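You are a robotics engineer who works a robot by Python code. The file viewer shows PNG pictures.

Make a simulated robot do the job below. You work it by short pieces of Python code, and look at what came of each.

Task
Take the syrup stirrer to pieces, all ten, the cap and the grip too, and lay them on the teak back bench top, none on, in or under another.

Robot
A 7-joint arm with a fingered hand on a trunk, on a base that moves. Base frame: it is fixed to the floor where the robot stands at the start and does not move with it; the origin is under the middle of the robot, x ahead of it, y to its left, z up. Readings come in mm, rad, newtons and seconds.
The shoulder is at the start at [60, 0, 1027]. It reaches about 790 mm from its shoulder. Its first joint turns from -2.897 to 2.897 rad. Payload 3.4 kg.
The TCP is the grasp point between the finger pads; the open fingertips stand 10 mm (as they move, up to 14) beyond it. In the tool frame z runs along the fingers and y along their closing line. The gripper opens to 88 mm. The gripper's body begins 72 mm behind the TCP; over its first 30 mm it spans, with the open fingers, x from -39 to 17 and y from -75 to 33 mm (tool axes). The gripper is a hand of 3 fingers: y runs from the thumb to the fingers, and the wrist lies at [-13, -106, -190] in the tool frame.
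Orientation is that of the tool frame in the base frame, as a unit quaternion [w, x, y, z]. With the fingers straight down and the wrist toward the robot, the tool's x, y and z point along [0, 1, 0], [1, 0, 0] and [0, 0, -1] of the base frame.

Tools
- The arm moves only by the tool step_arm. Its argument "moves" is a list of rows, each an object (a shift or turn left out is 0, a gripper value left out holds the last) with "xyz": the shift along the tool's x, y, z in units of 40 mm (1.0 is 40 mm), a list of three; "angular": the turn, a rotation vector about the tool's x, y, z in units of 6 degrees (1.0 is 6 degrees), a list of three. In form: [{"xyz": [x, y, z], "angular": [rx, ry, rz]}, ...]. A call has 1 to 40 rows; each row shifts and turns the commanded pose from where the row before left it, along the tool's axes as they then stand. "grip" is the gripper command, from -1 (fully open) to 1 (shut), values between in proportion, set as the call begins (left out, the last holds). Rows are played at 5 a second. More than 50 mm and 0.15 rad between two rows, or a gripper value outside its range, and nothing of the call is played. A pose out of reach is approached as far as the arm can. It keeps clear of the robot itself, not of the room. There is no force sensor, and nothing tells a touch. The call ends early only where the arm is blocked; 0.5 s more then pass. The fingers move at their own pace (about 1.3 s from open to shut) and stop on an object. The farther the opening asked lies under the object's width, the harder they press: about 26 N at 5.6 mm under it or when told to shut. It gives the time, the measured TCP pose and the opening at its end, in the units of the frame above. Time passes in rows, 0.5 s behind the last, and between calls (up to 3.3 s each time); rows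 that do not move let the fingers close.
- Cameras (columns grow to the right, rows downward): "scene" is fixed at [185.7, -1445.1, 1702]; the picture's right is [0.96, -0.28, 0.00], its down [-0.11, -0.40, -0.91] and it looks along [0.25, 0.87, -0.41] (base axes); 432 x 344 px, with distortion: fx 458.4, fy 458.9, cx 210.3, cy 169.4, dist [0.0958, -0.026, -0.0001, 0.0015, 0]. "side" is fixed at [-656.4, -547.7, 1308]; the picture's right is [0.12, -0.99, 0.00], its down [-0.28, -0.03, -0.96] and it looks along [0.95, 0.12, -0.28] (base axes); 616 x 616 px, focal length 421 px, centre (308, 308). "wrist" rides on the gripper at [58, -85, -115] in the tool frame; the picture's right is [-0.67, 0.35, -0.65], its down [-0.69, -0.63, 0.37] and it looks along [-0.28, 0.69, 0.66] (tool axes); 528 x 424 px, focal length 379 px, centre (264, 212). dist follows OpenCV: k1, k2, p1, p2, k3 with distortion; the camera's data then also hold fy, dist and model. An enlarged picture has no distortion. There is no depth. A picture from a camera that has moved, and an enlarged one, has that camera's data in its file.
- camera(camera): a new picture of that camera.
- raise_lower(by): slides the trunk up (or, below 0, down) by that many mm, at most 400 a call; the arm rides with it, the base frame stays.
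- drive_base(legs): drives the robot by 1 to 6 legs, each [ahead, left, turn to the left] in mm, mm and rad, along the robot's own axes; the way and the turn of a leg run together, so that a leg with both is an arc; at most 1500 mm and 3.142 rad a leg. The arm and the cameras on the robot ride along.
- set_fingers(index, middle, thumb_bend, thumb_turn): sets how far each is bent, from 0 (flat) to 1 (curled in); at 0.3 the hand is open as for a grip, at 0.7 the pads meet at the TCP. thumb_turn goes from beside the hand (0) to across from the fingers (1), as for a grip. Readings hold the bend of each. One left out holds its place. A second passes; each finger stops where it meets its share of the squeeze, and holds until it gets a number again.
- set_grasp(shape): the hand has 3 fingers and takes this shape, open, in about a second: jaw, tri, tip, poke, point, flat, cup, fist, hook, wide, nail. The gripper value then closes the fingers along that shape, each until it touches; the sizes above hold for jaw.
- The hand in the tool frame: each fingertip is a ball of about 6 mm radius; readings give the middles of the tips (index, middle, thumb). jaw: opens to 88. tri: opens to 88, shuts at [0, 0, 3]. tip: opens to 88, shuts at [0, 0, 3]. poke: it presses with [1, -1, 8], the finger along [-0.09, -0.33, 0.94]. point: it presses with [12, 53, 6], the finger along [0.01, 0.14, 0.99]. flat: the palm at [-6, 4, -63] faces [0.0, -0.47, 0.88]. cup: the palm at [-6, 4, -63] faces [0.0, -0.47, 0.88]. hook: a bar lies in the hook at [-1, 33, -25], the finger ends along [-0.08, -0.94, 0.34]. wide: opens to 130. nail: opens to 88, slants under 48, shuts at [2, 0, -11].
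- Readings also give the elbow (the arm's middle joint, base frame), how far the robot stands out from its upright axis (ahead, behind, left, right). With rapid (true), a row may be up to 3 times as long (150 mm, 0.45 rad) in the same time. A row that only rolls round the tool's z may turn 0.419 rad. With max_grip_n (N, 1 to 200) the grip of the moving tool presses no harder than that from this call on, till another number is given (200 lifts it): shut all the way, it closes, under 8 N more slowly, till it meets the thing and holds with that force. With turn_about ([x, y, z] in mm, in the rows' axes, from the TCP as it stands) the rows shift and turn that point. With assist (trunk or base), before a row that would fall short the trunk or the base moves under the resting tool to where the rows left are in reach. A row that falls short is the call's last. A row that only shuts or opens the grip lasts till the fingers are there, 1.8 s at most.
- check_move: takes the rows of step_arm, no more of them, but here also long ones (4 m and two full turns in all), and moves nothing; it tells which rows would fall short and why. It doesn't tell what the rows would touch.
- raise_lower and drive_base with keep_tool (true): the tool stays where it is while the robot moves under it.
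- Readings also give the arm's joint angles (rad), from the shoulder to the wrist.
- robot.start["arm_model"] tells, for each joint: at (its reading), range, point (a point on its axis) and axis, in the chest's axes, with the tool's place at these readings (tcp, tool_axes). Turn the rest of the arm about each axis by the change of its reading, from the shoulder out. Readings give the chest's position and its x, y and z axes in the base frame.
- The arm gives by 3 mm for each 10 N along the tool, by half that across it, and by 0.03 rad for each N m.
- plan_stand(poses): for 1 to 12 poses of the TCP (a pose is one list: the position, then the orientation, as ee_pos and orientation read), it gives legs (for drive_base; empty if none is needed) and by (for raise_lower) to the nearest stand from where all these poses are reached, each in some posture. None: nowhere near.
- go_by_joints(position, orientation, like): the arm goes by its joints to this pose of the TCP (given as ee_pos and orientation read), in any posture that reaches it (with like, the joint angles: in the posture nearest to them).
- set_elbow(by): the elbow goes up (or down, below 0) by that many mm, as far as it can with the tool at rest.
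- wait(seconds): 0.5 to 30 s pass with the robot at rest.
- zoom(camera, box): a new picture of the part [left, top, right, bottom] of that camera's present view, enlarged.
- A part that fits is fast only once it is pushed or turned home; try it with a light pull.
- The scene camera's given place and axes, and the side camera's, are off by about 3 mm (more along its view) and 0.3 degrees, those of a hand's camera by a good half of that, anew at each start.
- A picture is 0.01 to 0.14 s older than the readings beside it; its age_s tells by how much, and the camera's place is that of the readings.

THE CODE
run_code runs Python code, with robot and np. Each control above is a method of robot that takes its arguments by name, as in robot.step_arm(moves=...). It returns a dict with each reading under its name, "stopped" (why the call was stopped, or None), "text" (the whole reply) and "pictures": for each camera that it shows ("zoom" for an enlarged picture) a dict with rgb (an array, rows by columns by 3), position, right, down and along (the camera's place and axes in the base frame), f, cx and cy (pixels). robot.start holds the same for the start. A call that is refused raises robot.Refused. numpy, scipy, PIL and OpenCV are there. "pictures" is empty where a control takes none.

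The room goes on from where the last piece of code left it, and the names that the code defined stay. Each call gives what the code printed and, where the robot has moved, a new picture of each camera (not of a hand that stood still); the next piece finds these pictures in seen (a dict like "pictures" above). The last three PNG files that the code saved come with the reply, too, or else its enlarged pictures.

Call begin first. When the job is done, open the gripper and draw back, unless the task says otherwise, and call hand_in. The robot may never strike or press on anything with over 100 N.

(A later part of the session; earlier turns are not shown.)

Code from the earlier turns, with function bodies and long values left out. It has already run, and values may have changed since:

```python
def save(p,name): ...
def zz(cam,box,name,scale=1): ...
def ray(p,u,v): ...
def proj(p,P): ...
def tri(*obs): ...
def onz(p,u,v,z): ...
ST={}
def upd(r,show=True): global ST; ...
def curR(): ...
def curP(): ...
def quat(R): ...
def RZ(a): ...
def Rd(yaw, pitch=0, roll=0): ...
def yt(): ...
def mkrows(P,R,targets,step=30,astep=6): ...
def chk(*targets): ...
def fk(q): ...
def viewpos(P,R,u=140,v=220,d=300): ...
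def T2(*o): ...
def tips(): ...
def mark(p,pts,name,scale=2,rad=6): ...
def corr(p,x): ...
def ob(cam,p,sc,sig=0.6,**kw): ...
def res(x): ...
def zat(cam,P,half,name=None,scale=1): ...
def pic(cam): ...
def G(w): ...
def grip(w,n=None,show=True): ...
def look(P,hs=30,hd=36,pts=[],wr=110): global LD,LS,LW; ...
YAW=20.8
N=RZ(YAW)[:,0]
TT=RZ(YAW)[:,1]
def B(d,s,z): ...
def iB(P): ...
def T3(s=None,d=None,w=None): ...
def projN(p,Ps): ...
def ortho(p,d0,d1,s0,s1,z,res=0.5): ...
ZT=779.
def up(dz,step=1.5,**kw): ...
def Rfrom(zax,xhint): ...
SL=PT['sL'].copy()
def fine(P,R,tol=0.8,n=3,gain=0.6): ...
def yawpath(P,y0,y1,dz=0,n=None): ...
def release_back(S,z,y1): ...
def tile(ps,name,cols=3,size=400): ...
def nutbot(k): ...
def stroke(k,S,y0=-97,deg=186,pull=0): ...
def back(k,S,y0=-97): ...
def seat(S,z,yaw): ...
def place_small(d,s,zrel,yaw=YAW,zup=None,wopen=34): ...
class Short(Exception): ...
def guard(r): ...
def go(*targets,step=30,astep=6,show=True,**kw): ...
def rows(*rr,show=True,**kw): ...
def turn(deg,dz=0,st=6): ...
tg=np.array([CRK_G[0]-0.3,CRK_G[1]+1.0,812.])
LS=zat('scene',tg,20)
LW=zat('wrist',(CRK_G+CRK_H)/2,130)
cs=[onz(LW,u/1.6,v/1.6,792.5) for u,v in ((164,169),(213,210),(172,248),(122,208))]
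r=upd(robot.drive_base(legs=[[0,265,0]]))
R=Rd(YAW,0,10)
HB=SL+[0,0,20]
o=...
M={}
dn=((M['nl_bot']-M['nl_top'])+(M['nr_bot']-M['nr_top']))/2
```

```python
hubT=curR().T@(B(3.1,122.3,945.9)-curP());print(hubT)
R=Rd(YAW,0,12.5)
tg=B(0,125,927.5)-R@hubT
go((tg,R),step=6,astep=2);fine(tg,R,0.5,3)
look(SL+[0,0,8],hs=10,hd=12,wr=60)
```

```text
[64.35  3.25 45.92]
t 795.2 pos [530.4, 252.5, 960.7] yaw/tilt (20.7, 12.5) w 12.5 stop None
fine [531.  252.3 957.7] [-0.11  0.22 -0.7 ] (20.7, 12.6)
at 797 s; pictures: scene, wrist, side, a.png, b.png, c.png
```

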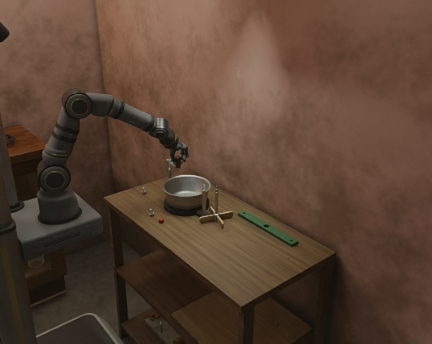

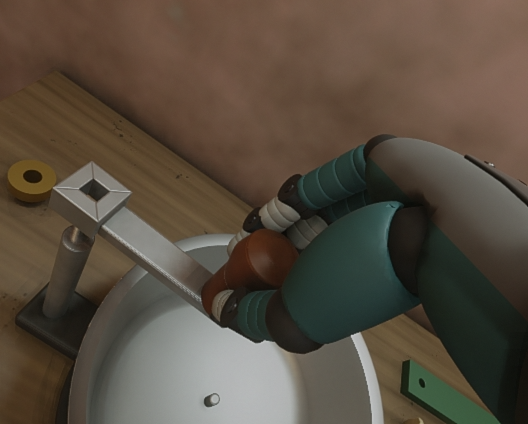

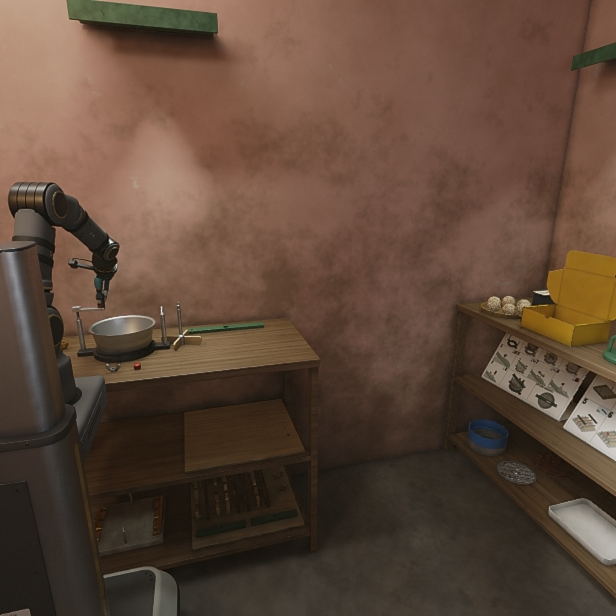

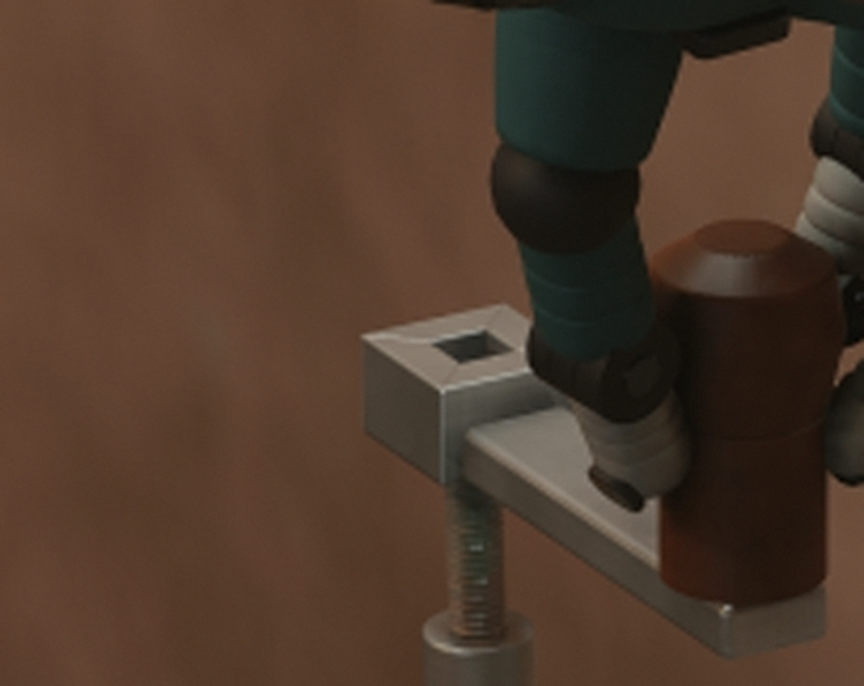

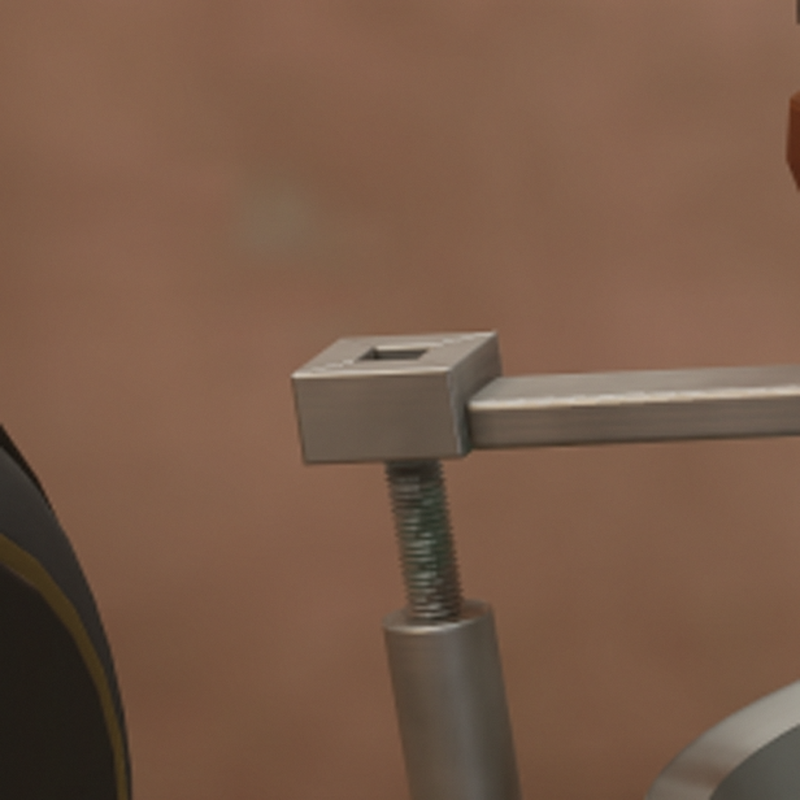

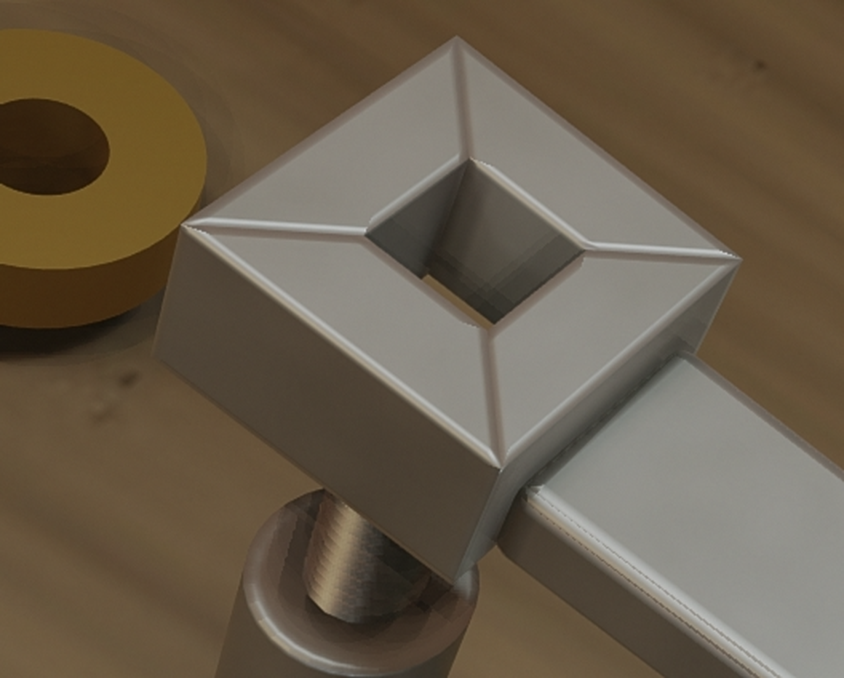

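```python
o=dict(hole=((473,346),(394,355),(477,241)),nl_top=((362,338),(291,378),(183,224)),nr_top=((442,389),(448,370),(501,467)),nl_bot=((364,432),(304,464),(152,355)),nr_bot=((446,484),(462,458),(454,585)),shoulder=((478,633),(438,617),(362,580)))
for k in o:
    M[k],e=T3(*o[k]);print(k,M[k],iB(M[k]),e)
hb=M['hole']+((M['nl_bot']-M['nl_top'])+(M['nr_bot']-M['nr_top']))/2;print('hole bottom',iB(hb))
err=(B(0,125,0)-hb)*[1,1,0];print(err)
if np.linalg.norm(err)<2:
    go((curP()+err+[0,0,-3],None),step=1)
    up(-6,step=1)
    look(SL+[0,0,0],hs=16,hd=20,wr=60)
```

```text
hole [508.7 322.4 938.9] [  0.8 125.9 938.9] [0.4, 0.0, 0.4]
nl_top [495.  329.5 938.9] [ -9.5 137.4 938.9] [0.3, 0.1, 0.4]
nr_top [501.6 308.6 939.2] [-10.8 115.6 939.2] [0.6, 0.2, 0.5]
nl_bot [494.6 329.2 925.5] [-10.  137.3 925.5] [0.4, 0.2, 0.5]
nr_bot [501.4 308.3 925.5] [-11.1 115.3 925.5] [0.8, 0.2, 0.7]
shoulder [507.7 321.3 897.7] [ -0.6 125.3 897.7] [0.4, 0.2, 0.5]
hole bottom [  0.4 125.8 925.4]
[-0.09 -0.85 -0.  ]
t 797.7 pos [530.7, 252.3, 954.6] yaw/tilt (20.7, 12.6) w 12.5 stop None
t 799.3 pos [531.8, 251.4, 948.4] yaw/tilt (20.7, 12.6) w 12.5 stop None
at 799 s; pictures: scene, wrist, side, a.png, b.png, c.png
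```

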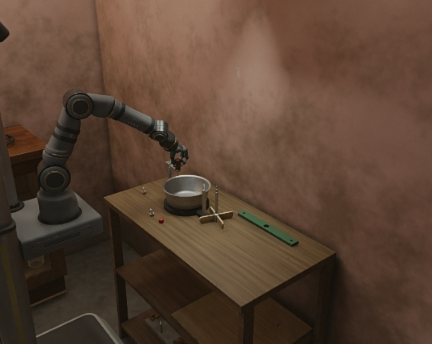

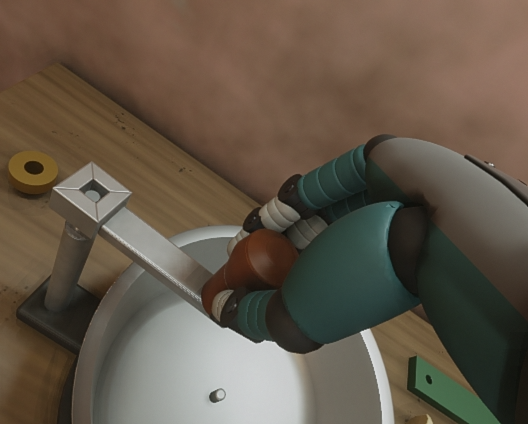

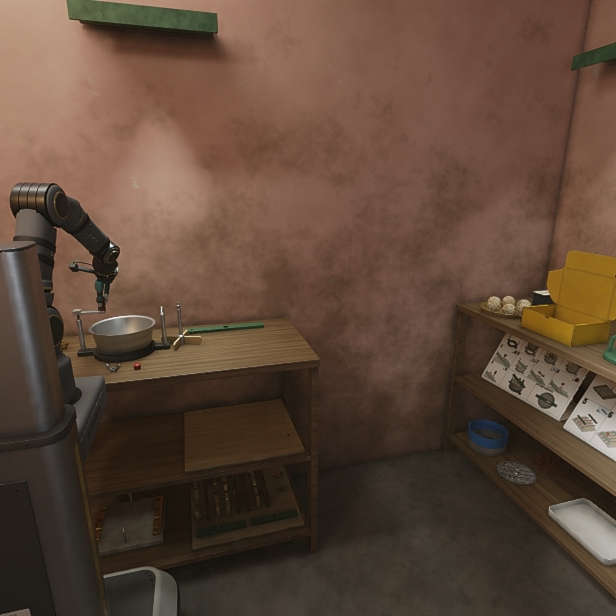

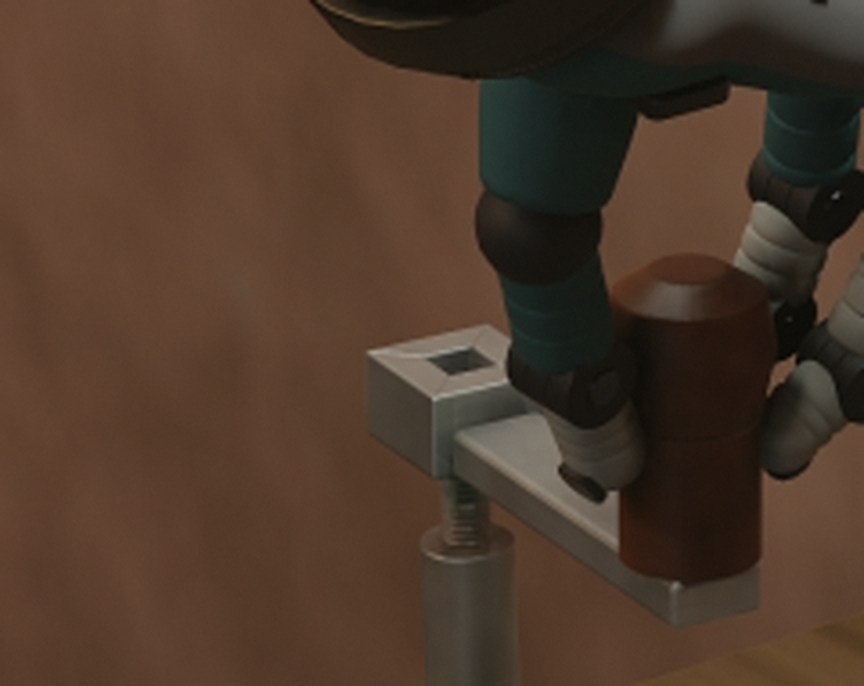

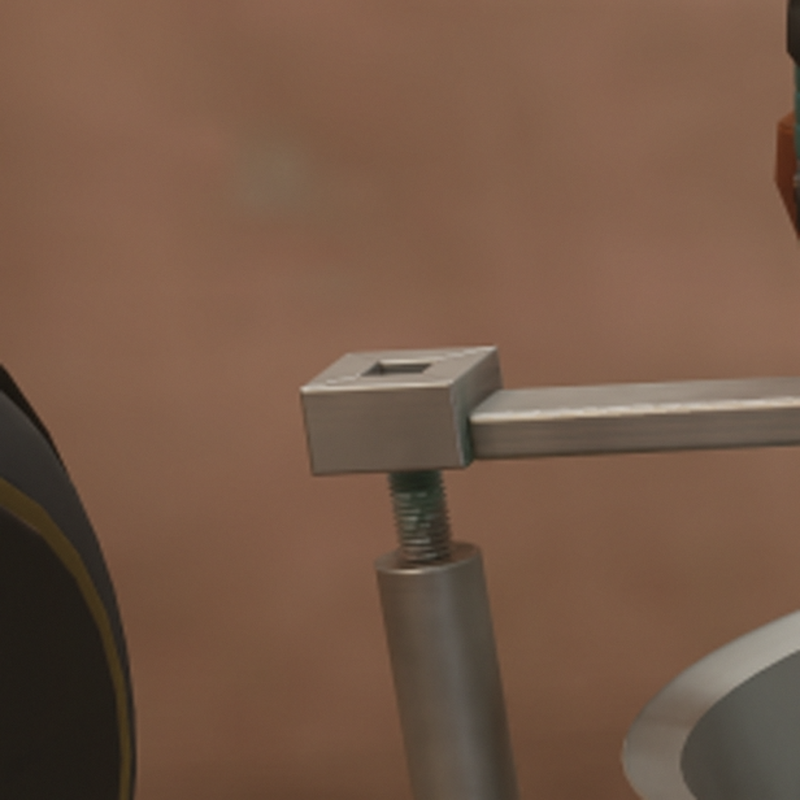

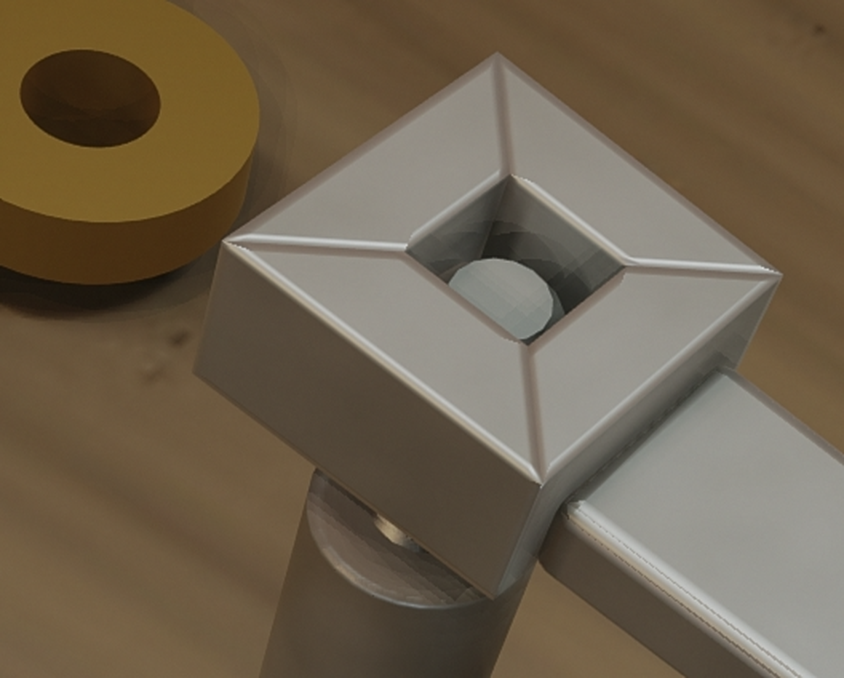

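```python
up(-9,step=1.5);PS=[zat('side',B(0,90,920),22)]
up(-9,step=1.5);PS+=[zat('side',B(0,90,920),22)]
tile(PS,'a.png',2,700);print(ST['fingertips'])
```

```text
t 800.8 pos [532.4, 250.3, 939.6] yaw/tilt (20.7, 12.6) w 12.1 stop None
t 802.5 pos [530.8, 252.7, 930.4] yaw/tilt (20.7, 12.6) w 12.1 stop None
[[7.7, 10.9, 2.9], [-7.0, 12.8, 2.9], [-0.2, -14.8, 3.4]]
at 802 s; pictures: scene, wrist, side, a.png
```

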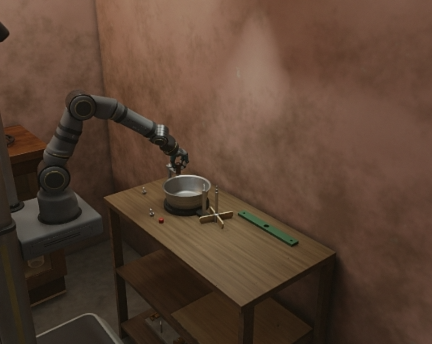

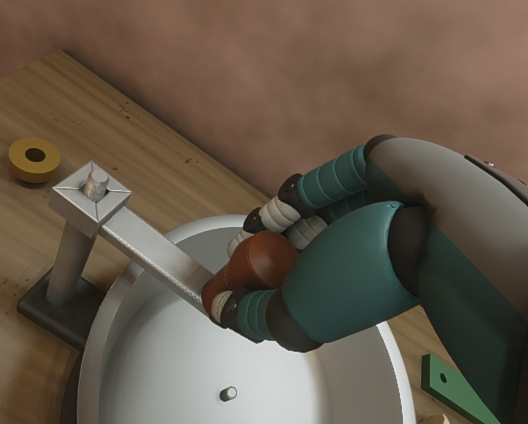

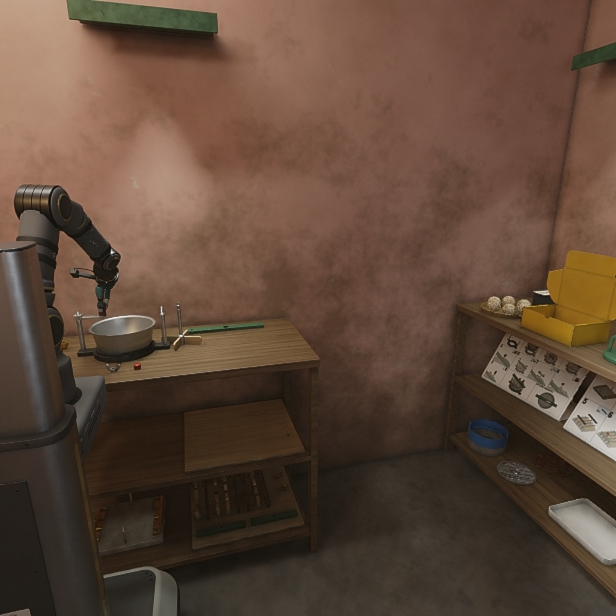

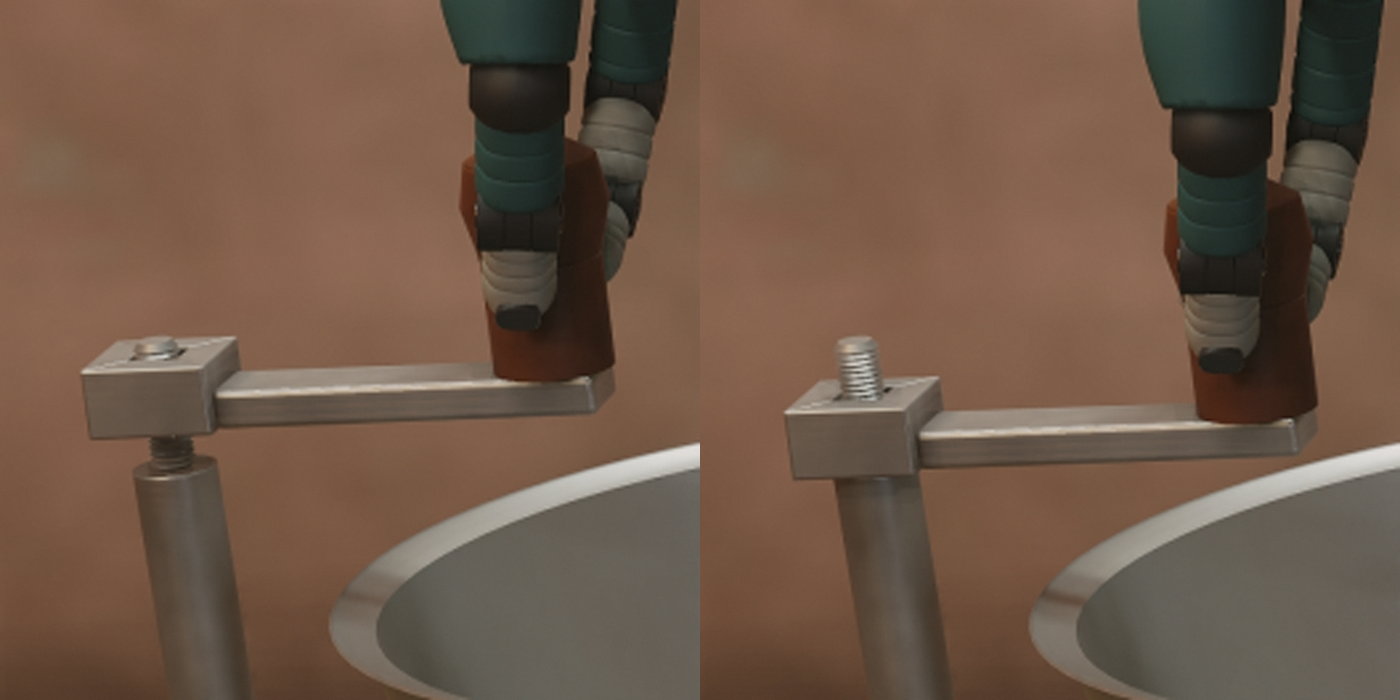

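```python
grip(0,20)
piv=curR().T@(B(0,125,904)-curP());print(piv)
rows(*[(0,0,0,0,-1.5,0)]*3,turn_about=piv.tolist())
rows(*[(0,0,0,0,-3,0)]*3,turn_about=[0,0,3])
PS=[zat('side',B(0,90,920),22)]
up(5,step=1.7);PS+=[zat('side',B(0,90,920),22)];print(ST['fingertips'])
up(5,step=1.7);PS+=[zat('side',B(0,90,920),22)];print(ST['fingertips'])
PS+=[zat('side',B(0,0,860),60)]
tile(PS,'a.png',2,650)
```

```text
t 803.2 pos [530.6, 253.0, 930.1] yaw/tilt (20.7, 12.6) w 12.0 stop None
tips [[6.5, 11.5, 2.0], [-7.0, 12.8, 2.9], [0.0, -14.2, 2.7]] bend [0.65, 0.64, 0.63, 1.0]
[64.29  3.03 41.16]
t 804.2 pos [530.2, 254.7, 935.2] yaw/tilt (20.7, 8.2) w 11.8 stop None
t 805.4 pos [530.6, 255.8, 935.5] yaw/tilt (20.9, 0.9) w 11.9 stop None
t 806.4 pos [531.1, 255.5, 940.1] yaw/tilt (20.8, 0.9) w 11.2 stop None
[[7.6, 10.6, 3.3], [-5.4, 13.0, 2.7], [1.4, -13.3, 2.2]]
t 808.3 pos [530.0, 256.2, 945.6] yaw/tilt (20.9, 0.9) w 11.2 stop None
[[7.6, 10.6, 3.3], [-8.2, 12.8, 2.9], [1.4, -13.3, 2.2]]
at 808 s; pictures: scene, wrist, side, a.png
```

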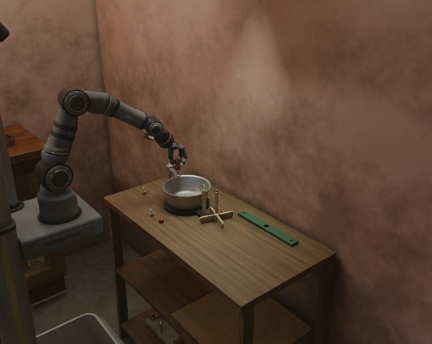

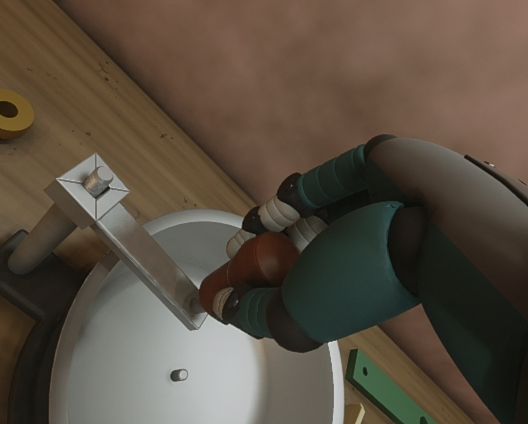

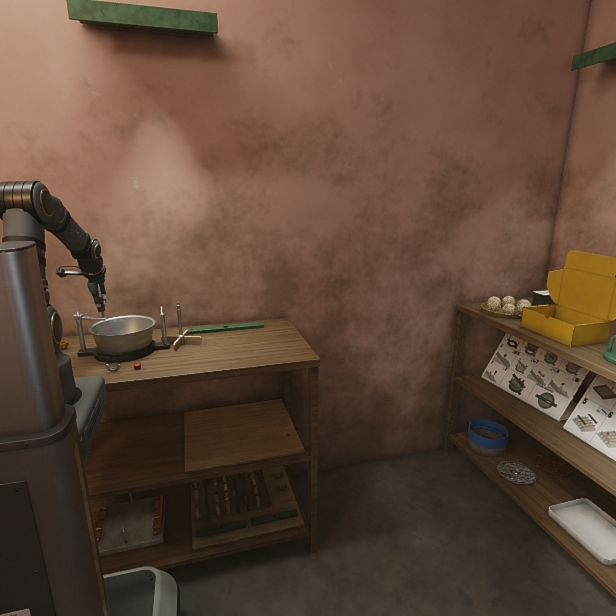

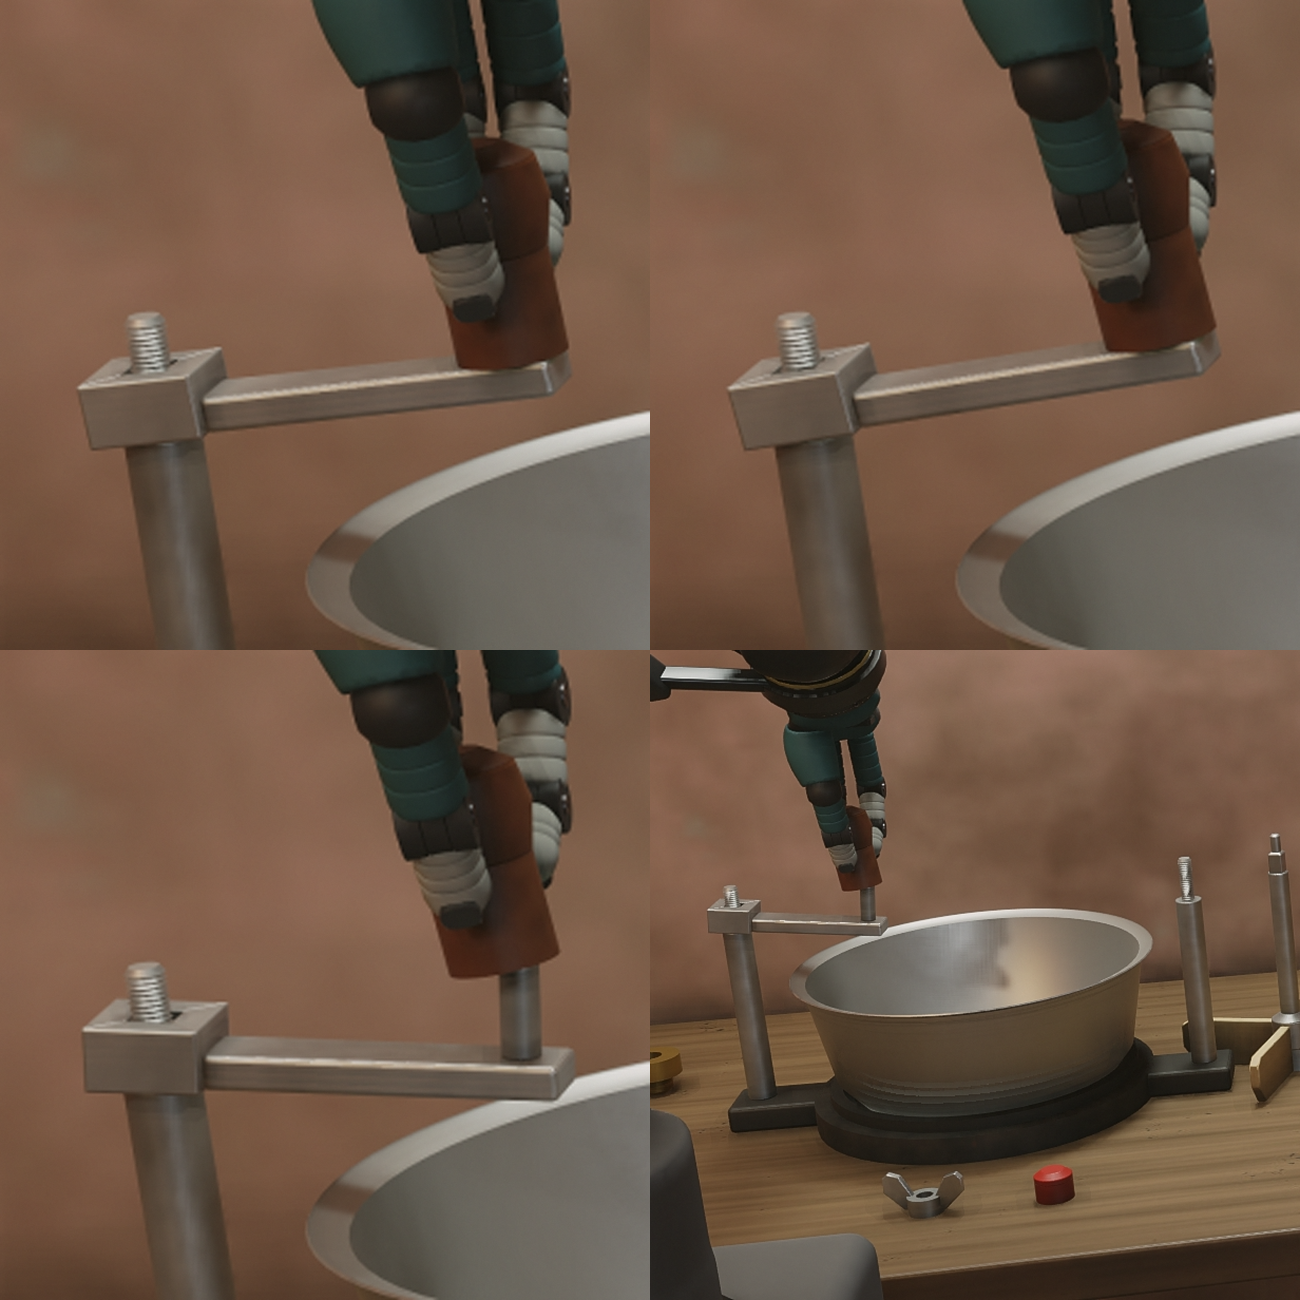

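```python
up(25,step=5,max_grip_n=10)
R=Rd(YAW,0,5)
print(chk((B(0,52,990),R),(B(-135,-135,990),R),(B(-135,-135,800),R)))
go((B(0,52,990),R),(B(-135,-135,990),R),(B(-135,-135,825),R),step=22)
look(curP(),hs=14,hd=16,wr=90)
```

```text
t 809.8 pos [530.6, 256.0, 970.3] yaw/tilt (20.9, 0.9) w 13.4 stop None
every row is in reach
fingertips at the last pose, as now bent (base frame): [[483.0, 40.0, 798.0], [488.0, 28.0, 796.0], [460.0, 25.0, 799.0]]
t 814.3 pos [472.9, 28.2, 825.6] yaw/tilt (20.8, 5.0) w 13.0 stop None
at 814 s; pictures: scene, wrist, side, a.png, b.png, c.png
```

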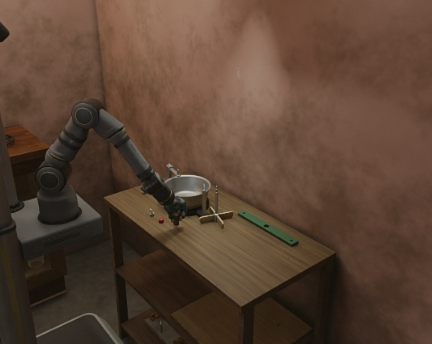

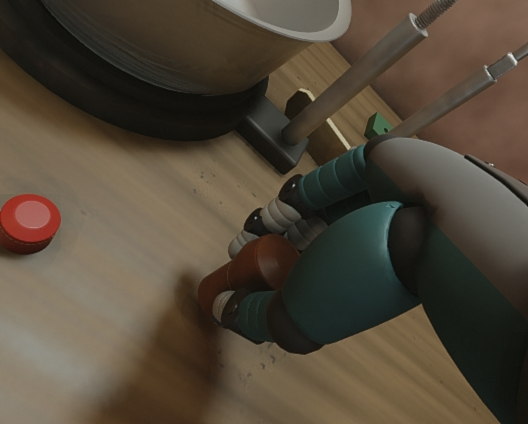

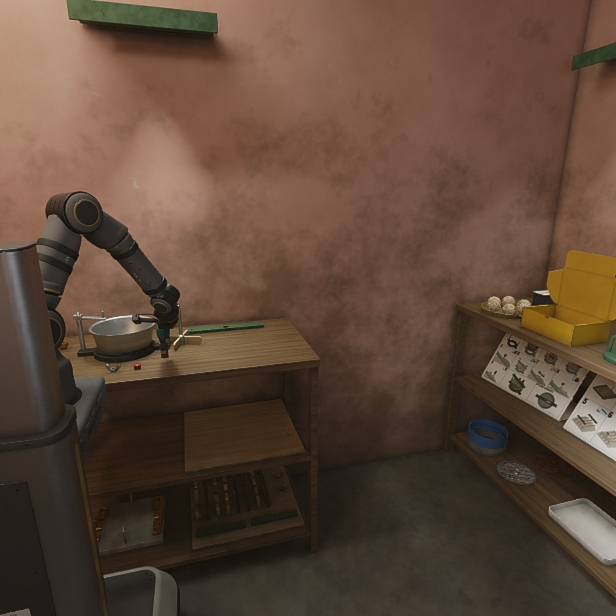

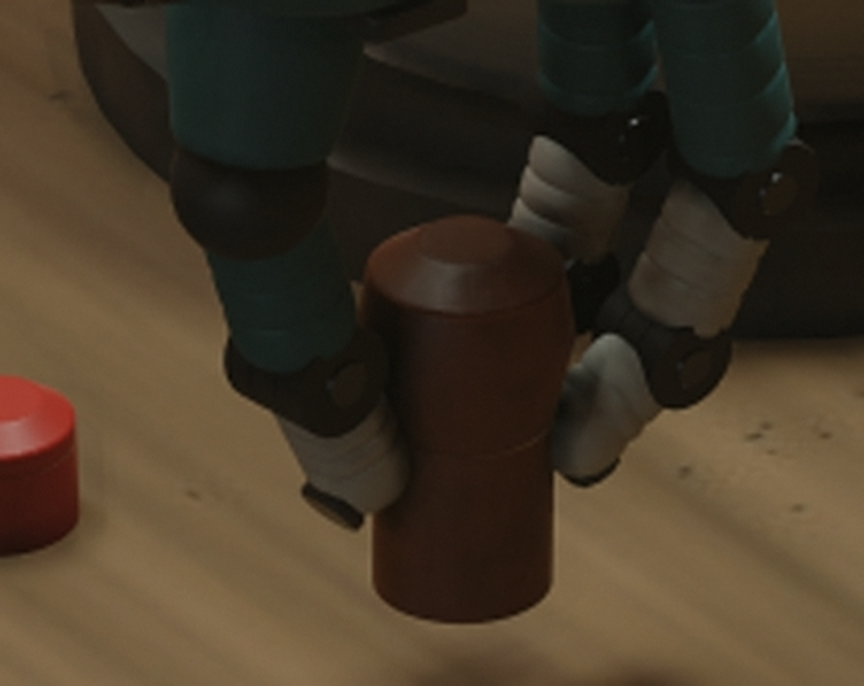

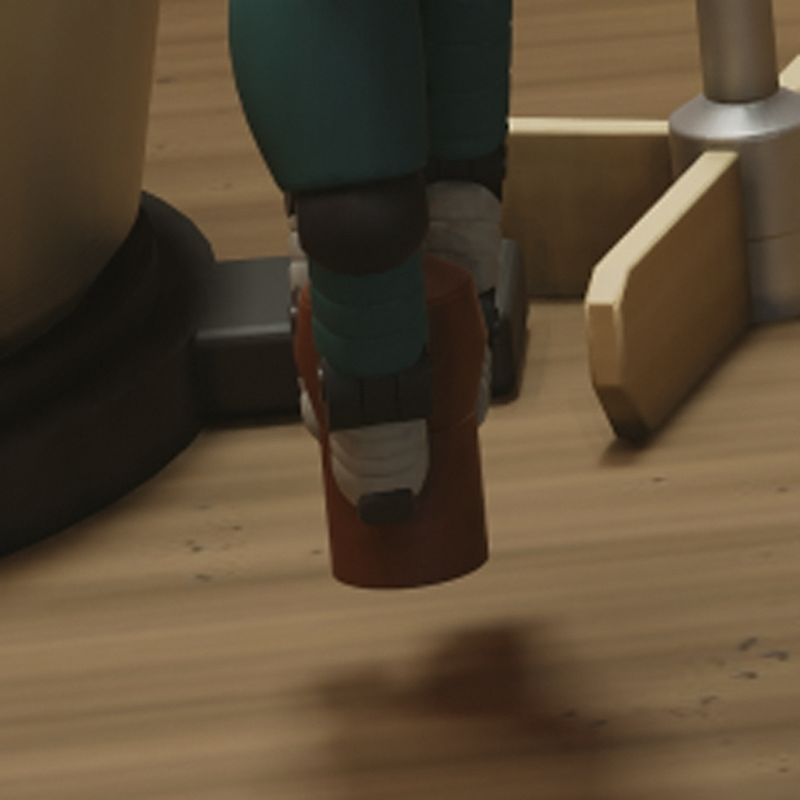

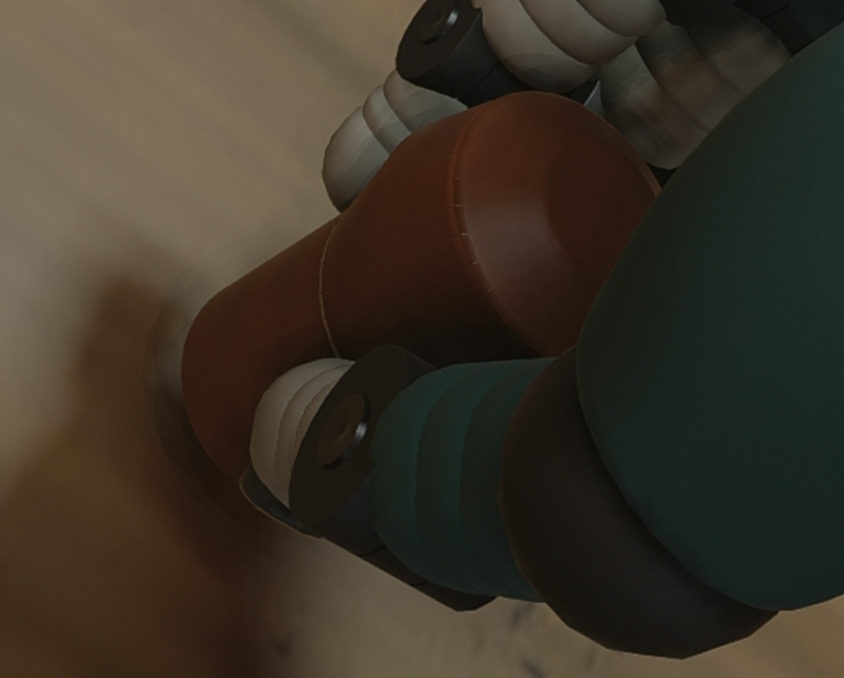

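```python
bt,e=T3((463,574),(411,560));print(bt,e)
tp,e=T3((467,240),(388,268),(610,195));print(tp,e)
dz=ZT-bt[2]
print(dz, np.degrees(np.arctan2((tp-bt)@N,tp[2]-bt[2])),np.degrees(np.arctan2((tp-bt)@TT,tp[2]-bt[2])))
z1=curP()[2]+dz-0.6
go((curP()*[1,1,0]+[0,0,z1+4],None),step=6)
go((curP()*[1,1,0]+[0,0,z1],None),step=1.5)
assert curP()[2]<z1+2
PS=[zat('scene',curP(),14)]
grip(21,show=False);grip(30,show=False);grip(48)
up(50,step=10)
PS+=[zat('scene',curP()-[0,0,45],18)]
tile(PS,'a.png',2,650)
```

```text
[472.6  29.  800.9] [0.3, 0.3]
[475.2  29.5 847. ] [0.7, 0.9, 1.3]
-21.899999999999977 3.238047959126796 -0.5665575782133576
t 816.3 pos [472.0, 29.7, 807.7] yaw/tilt (20.8, 5.0) w 13.0 stop None
t 817.5 pos [474.3, 30.1, 803.5] yaw/tilt (20.8, 5.1) w 13.0 stop None
t 820.3 pos [474.1, 30.0, 803.3] yaw/tilt (20.8, 5.0) w 45.9 stop None
tips [[8.0, 30.2, 3.2], [-6.5, 30.2, 3.9], [-0.3, -30.2, 2.9]] bend [0.48, 0.48, 0.49, 1.0]
t 821.9 pos [472.2, 29.6, 854.6] yaw/tilt (20.8, 5.0) w 46.5 stop None
at 822 s; pictures: scene, wrist, side, a.png
```

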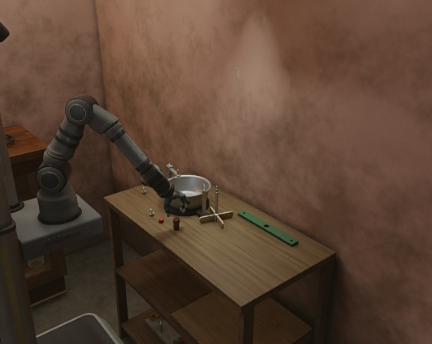

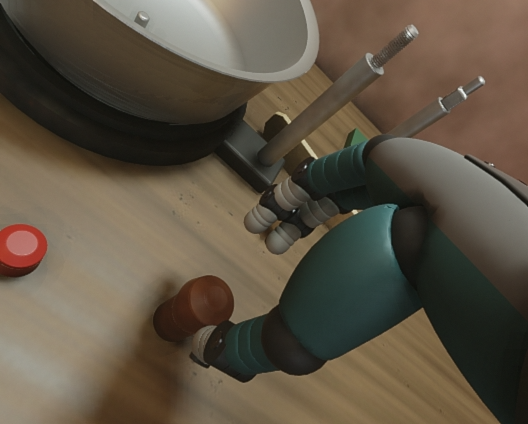

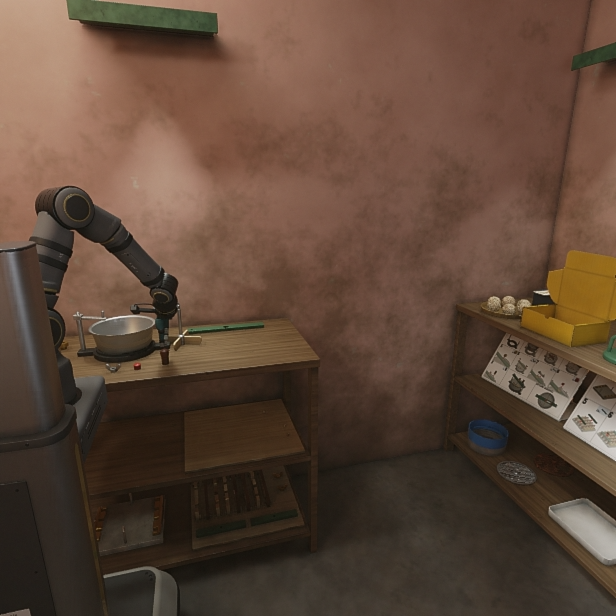

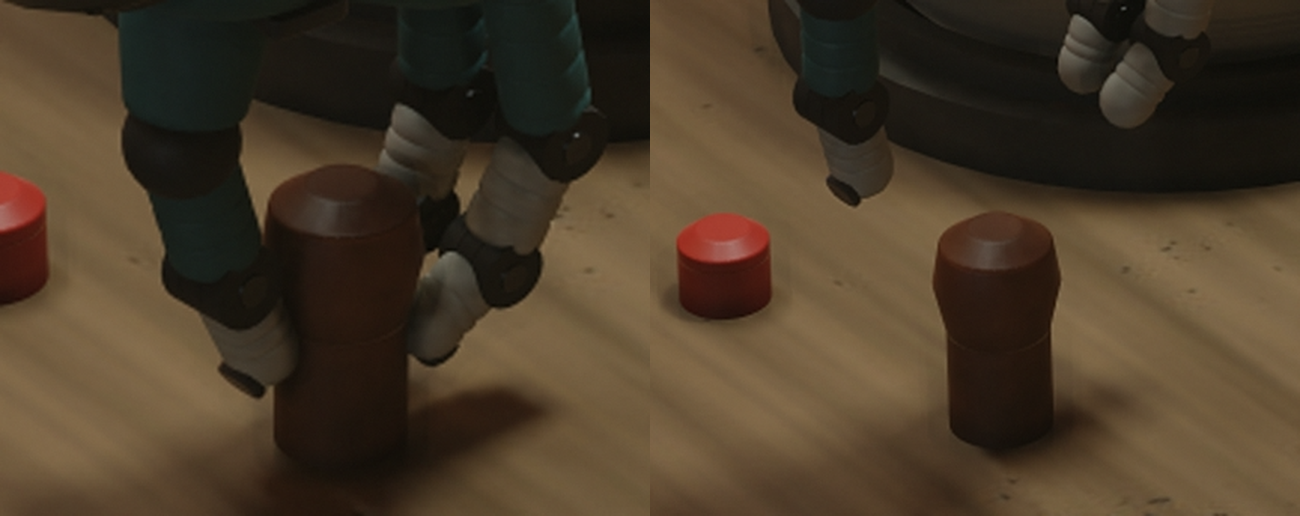

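```python
R=Rd(YAW)
go((curP()*[1,1,0]+[0,0,985],R),(B(0,125,985),R),(B(0,125,955),R),step=25)
look(B(0,100,910),hs=16,hd=20,wr=110)
```

```text
t 826.4 pos [509.0, 322.9, 954.1] yaw/tilt (20.6, 0.3) w 46.5 stop None
at 826 s; pictures: scene, wrist, side, a.png, b.png, c.png
```

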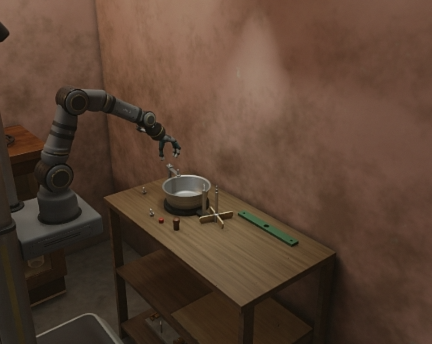

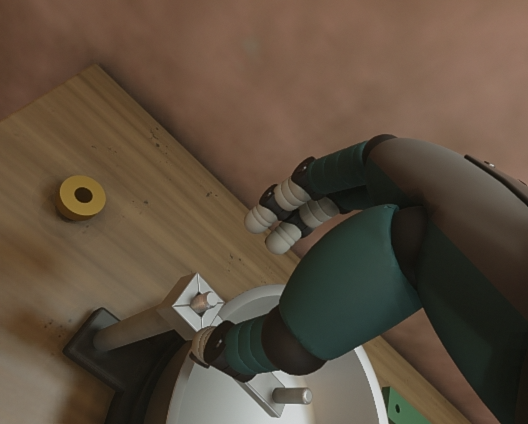

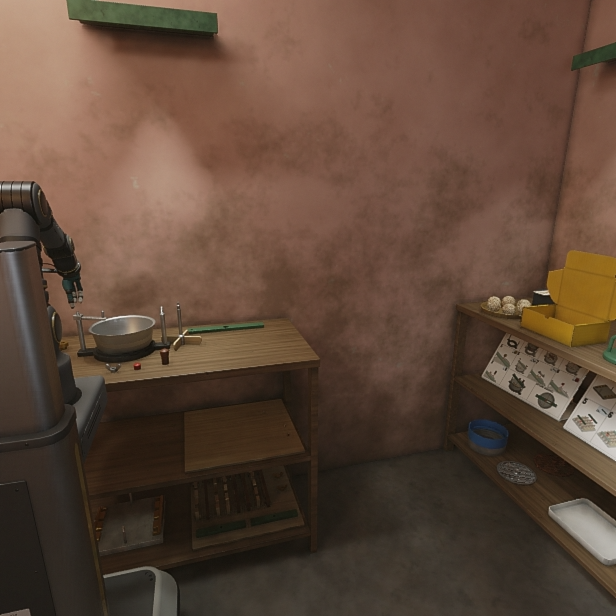

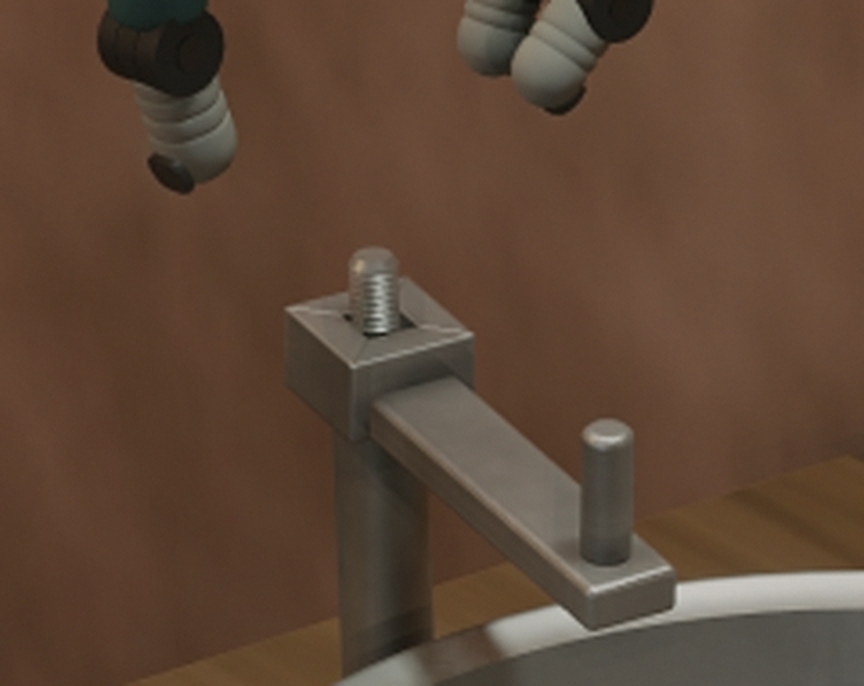

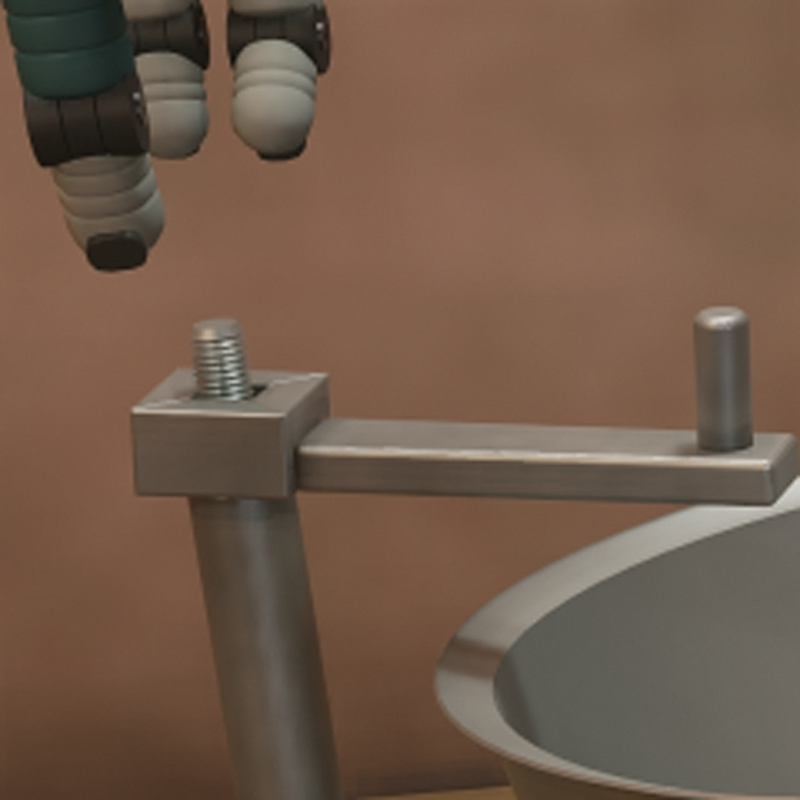

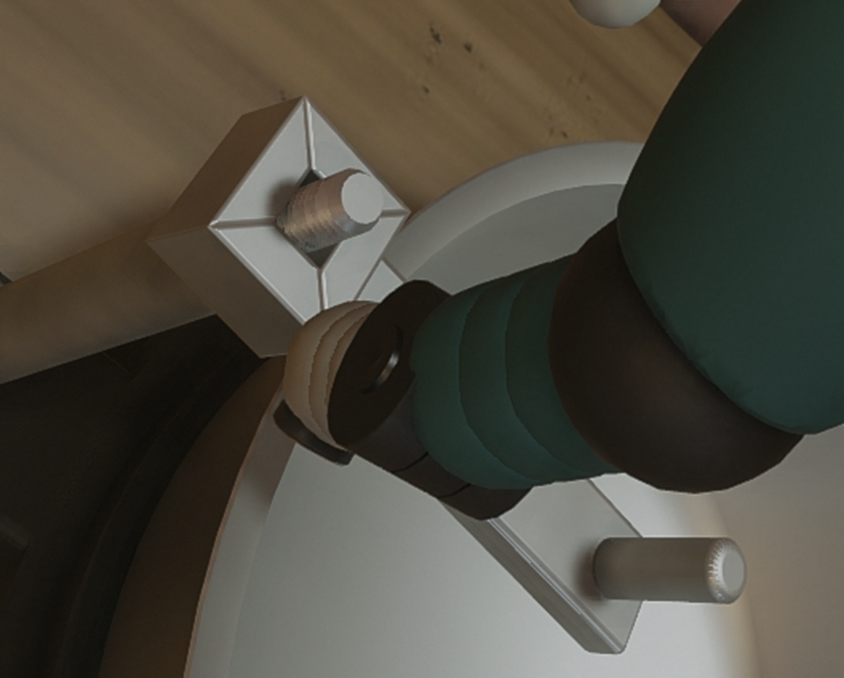

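```python
st,e=T3((373,254),(217,323),(362,198));print(st,e)
pn,e=T3((607,428),(722,313),(733,571));print(pn,e)
d=st-pn;yw=np.degrees(np.arctan2(d[1],d[0]))-90;print(yw)
R=Rd(yw,0,4)
tg=np.array([st[0],st[1],908.])-R[:,0]*0.8
go((tg+[0,0,25],R));go((tg,R),step=6);fine(tg,R,0.7,3)
grip(30,show=False);grip(0,14)
rows((0,0,0,0,-2.2,0),(0,0,0,0,-2.2,0),turn_about=[0,0,3])
up(12,step=2);PS=[zat('side',B(0,90,925),22)]
up(28,step=3);PS+=[zat('side',B(0,90,935),22)];print(ST['fingertips'])
tile(PS,'a.png',2,650)
```

```text
[508.  320.9 924.6] [0.0, 0.2, 0.2]
[530.2 250.4 922.6] [0.1, 0.5, 0.4]
17.47888206952034
t 827.1 pos [507.4, 320.2, 933.7] yaw/tilt (17.5, 3.9) w 46.5 stop None
t 828.5 pos [508.6, 320.2, 908.4] yaw/tilt (17.6, 4.2) w 46.5 stop None
fine [508.6 320.2 908.4] [0.36 0.06 0.46] (17.6, 4.2)
t 831.1 pos [508.5, 319.9, 908.0] yaw/tilt (17.6, 4.4) w 18.6 stop None
tips [[6.8, 14.2, 3.7], [-8.0, 13.6, 2.5], [-0.3, -15.1, 2.3]] bend [0.63, 0.63, 0.61, 1.0]
t 832.1 pos [508.8, 319.6, 907.1] yaw/tilt (17.6, 0.1) w 18.4 stop None
t 834.5 pos [509.1, 319.7, 918.2] yaw/tilt (17.6, 0.2) w 17.6 stop None
t 836.8 pos [508.6, 318.7, 947.4] yaw/tilt (17.6, 0.2) w 17.4 stop None
[[6.8, 14.2, 3.7], [-6.7, 13.8, 3.0], [0.2, -16.4, 2.1]]
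at 837 s; pictures: scene, wrist, side, a.png
```

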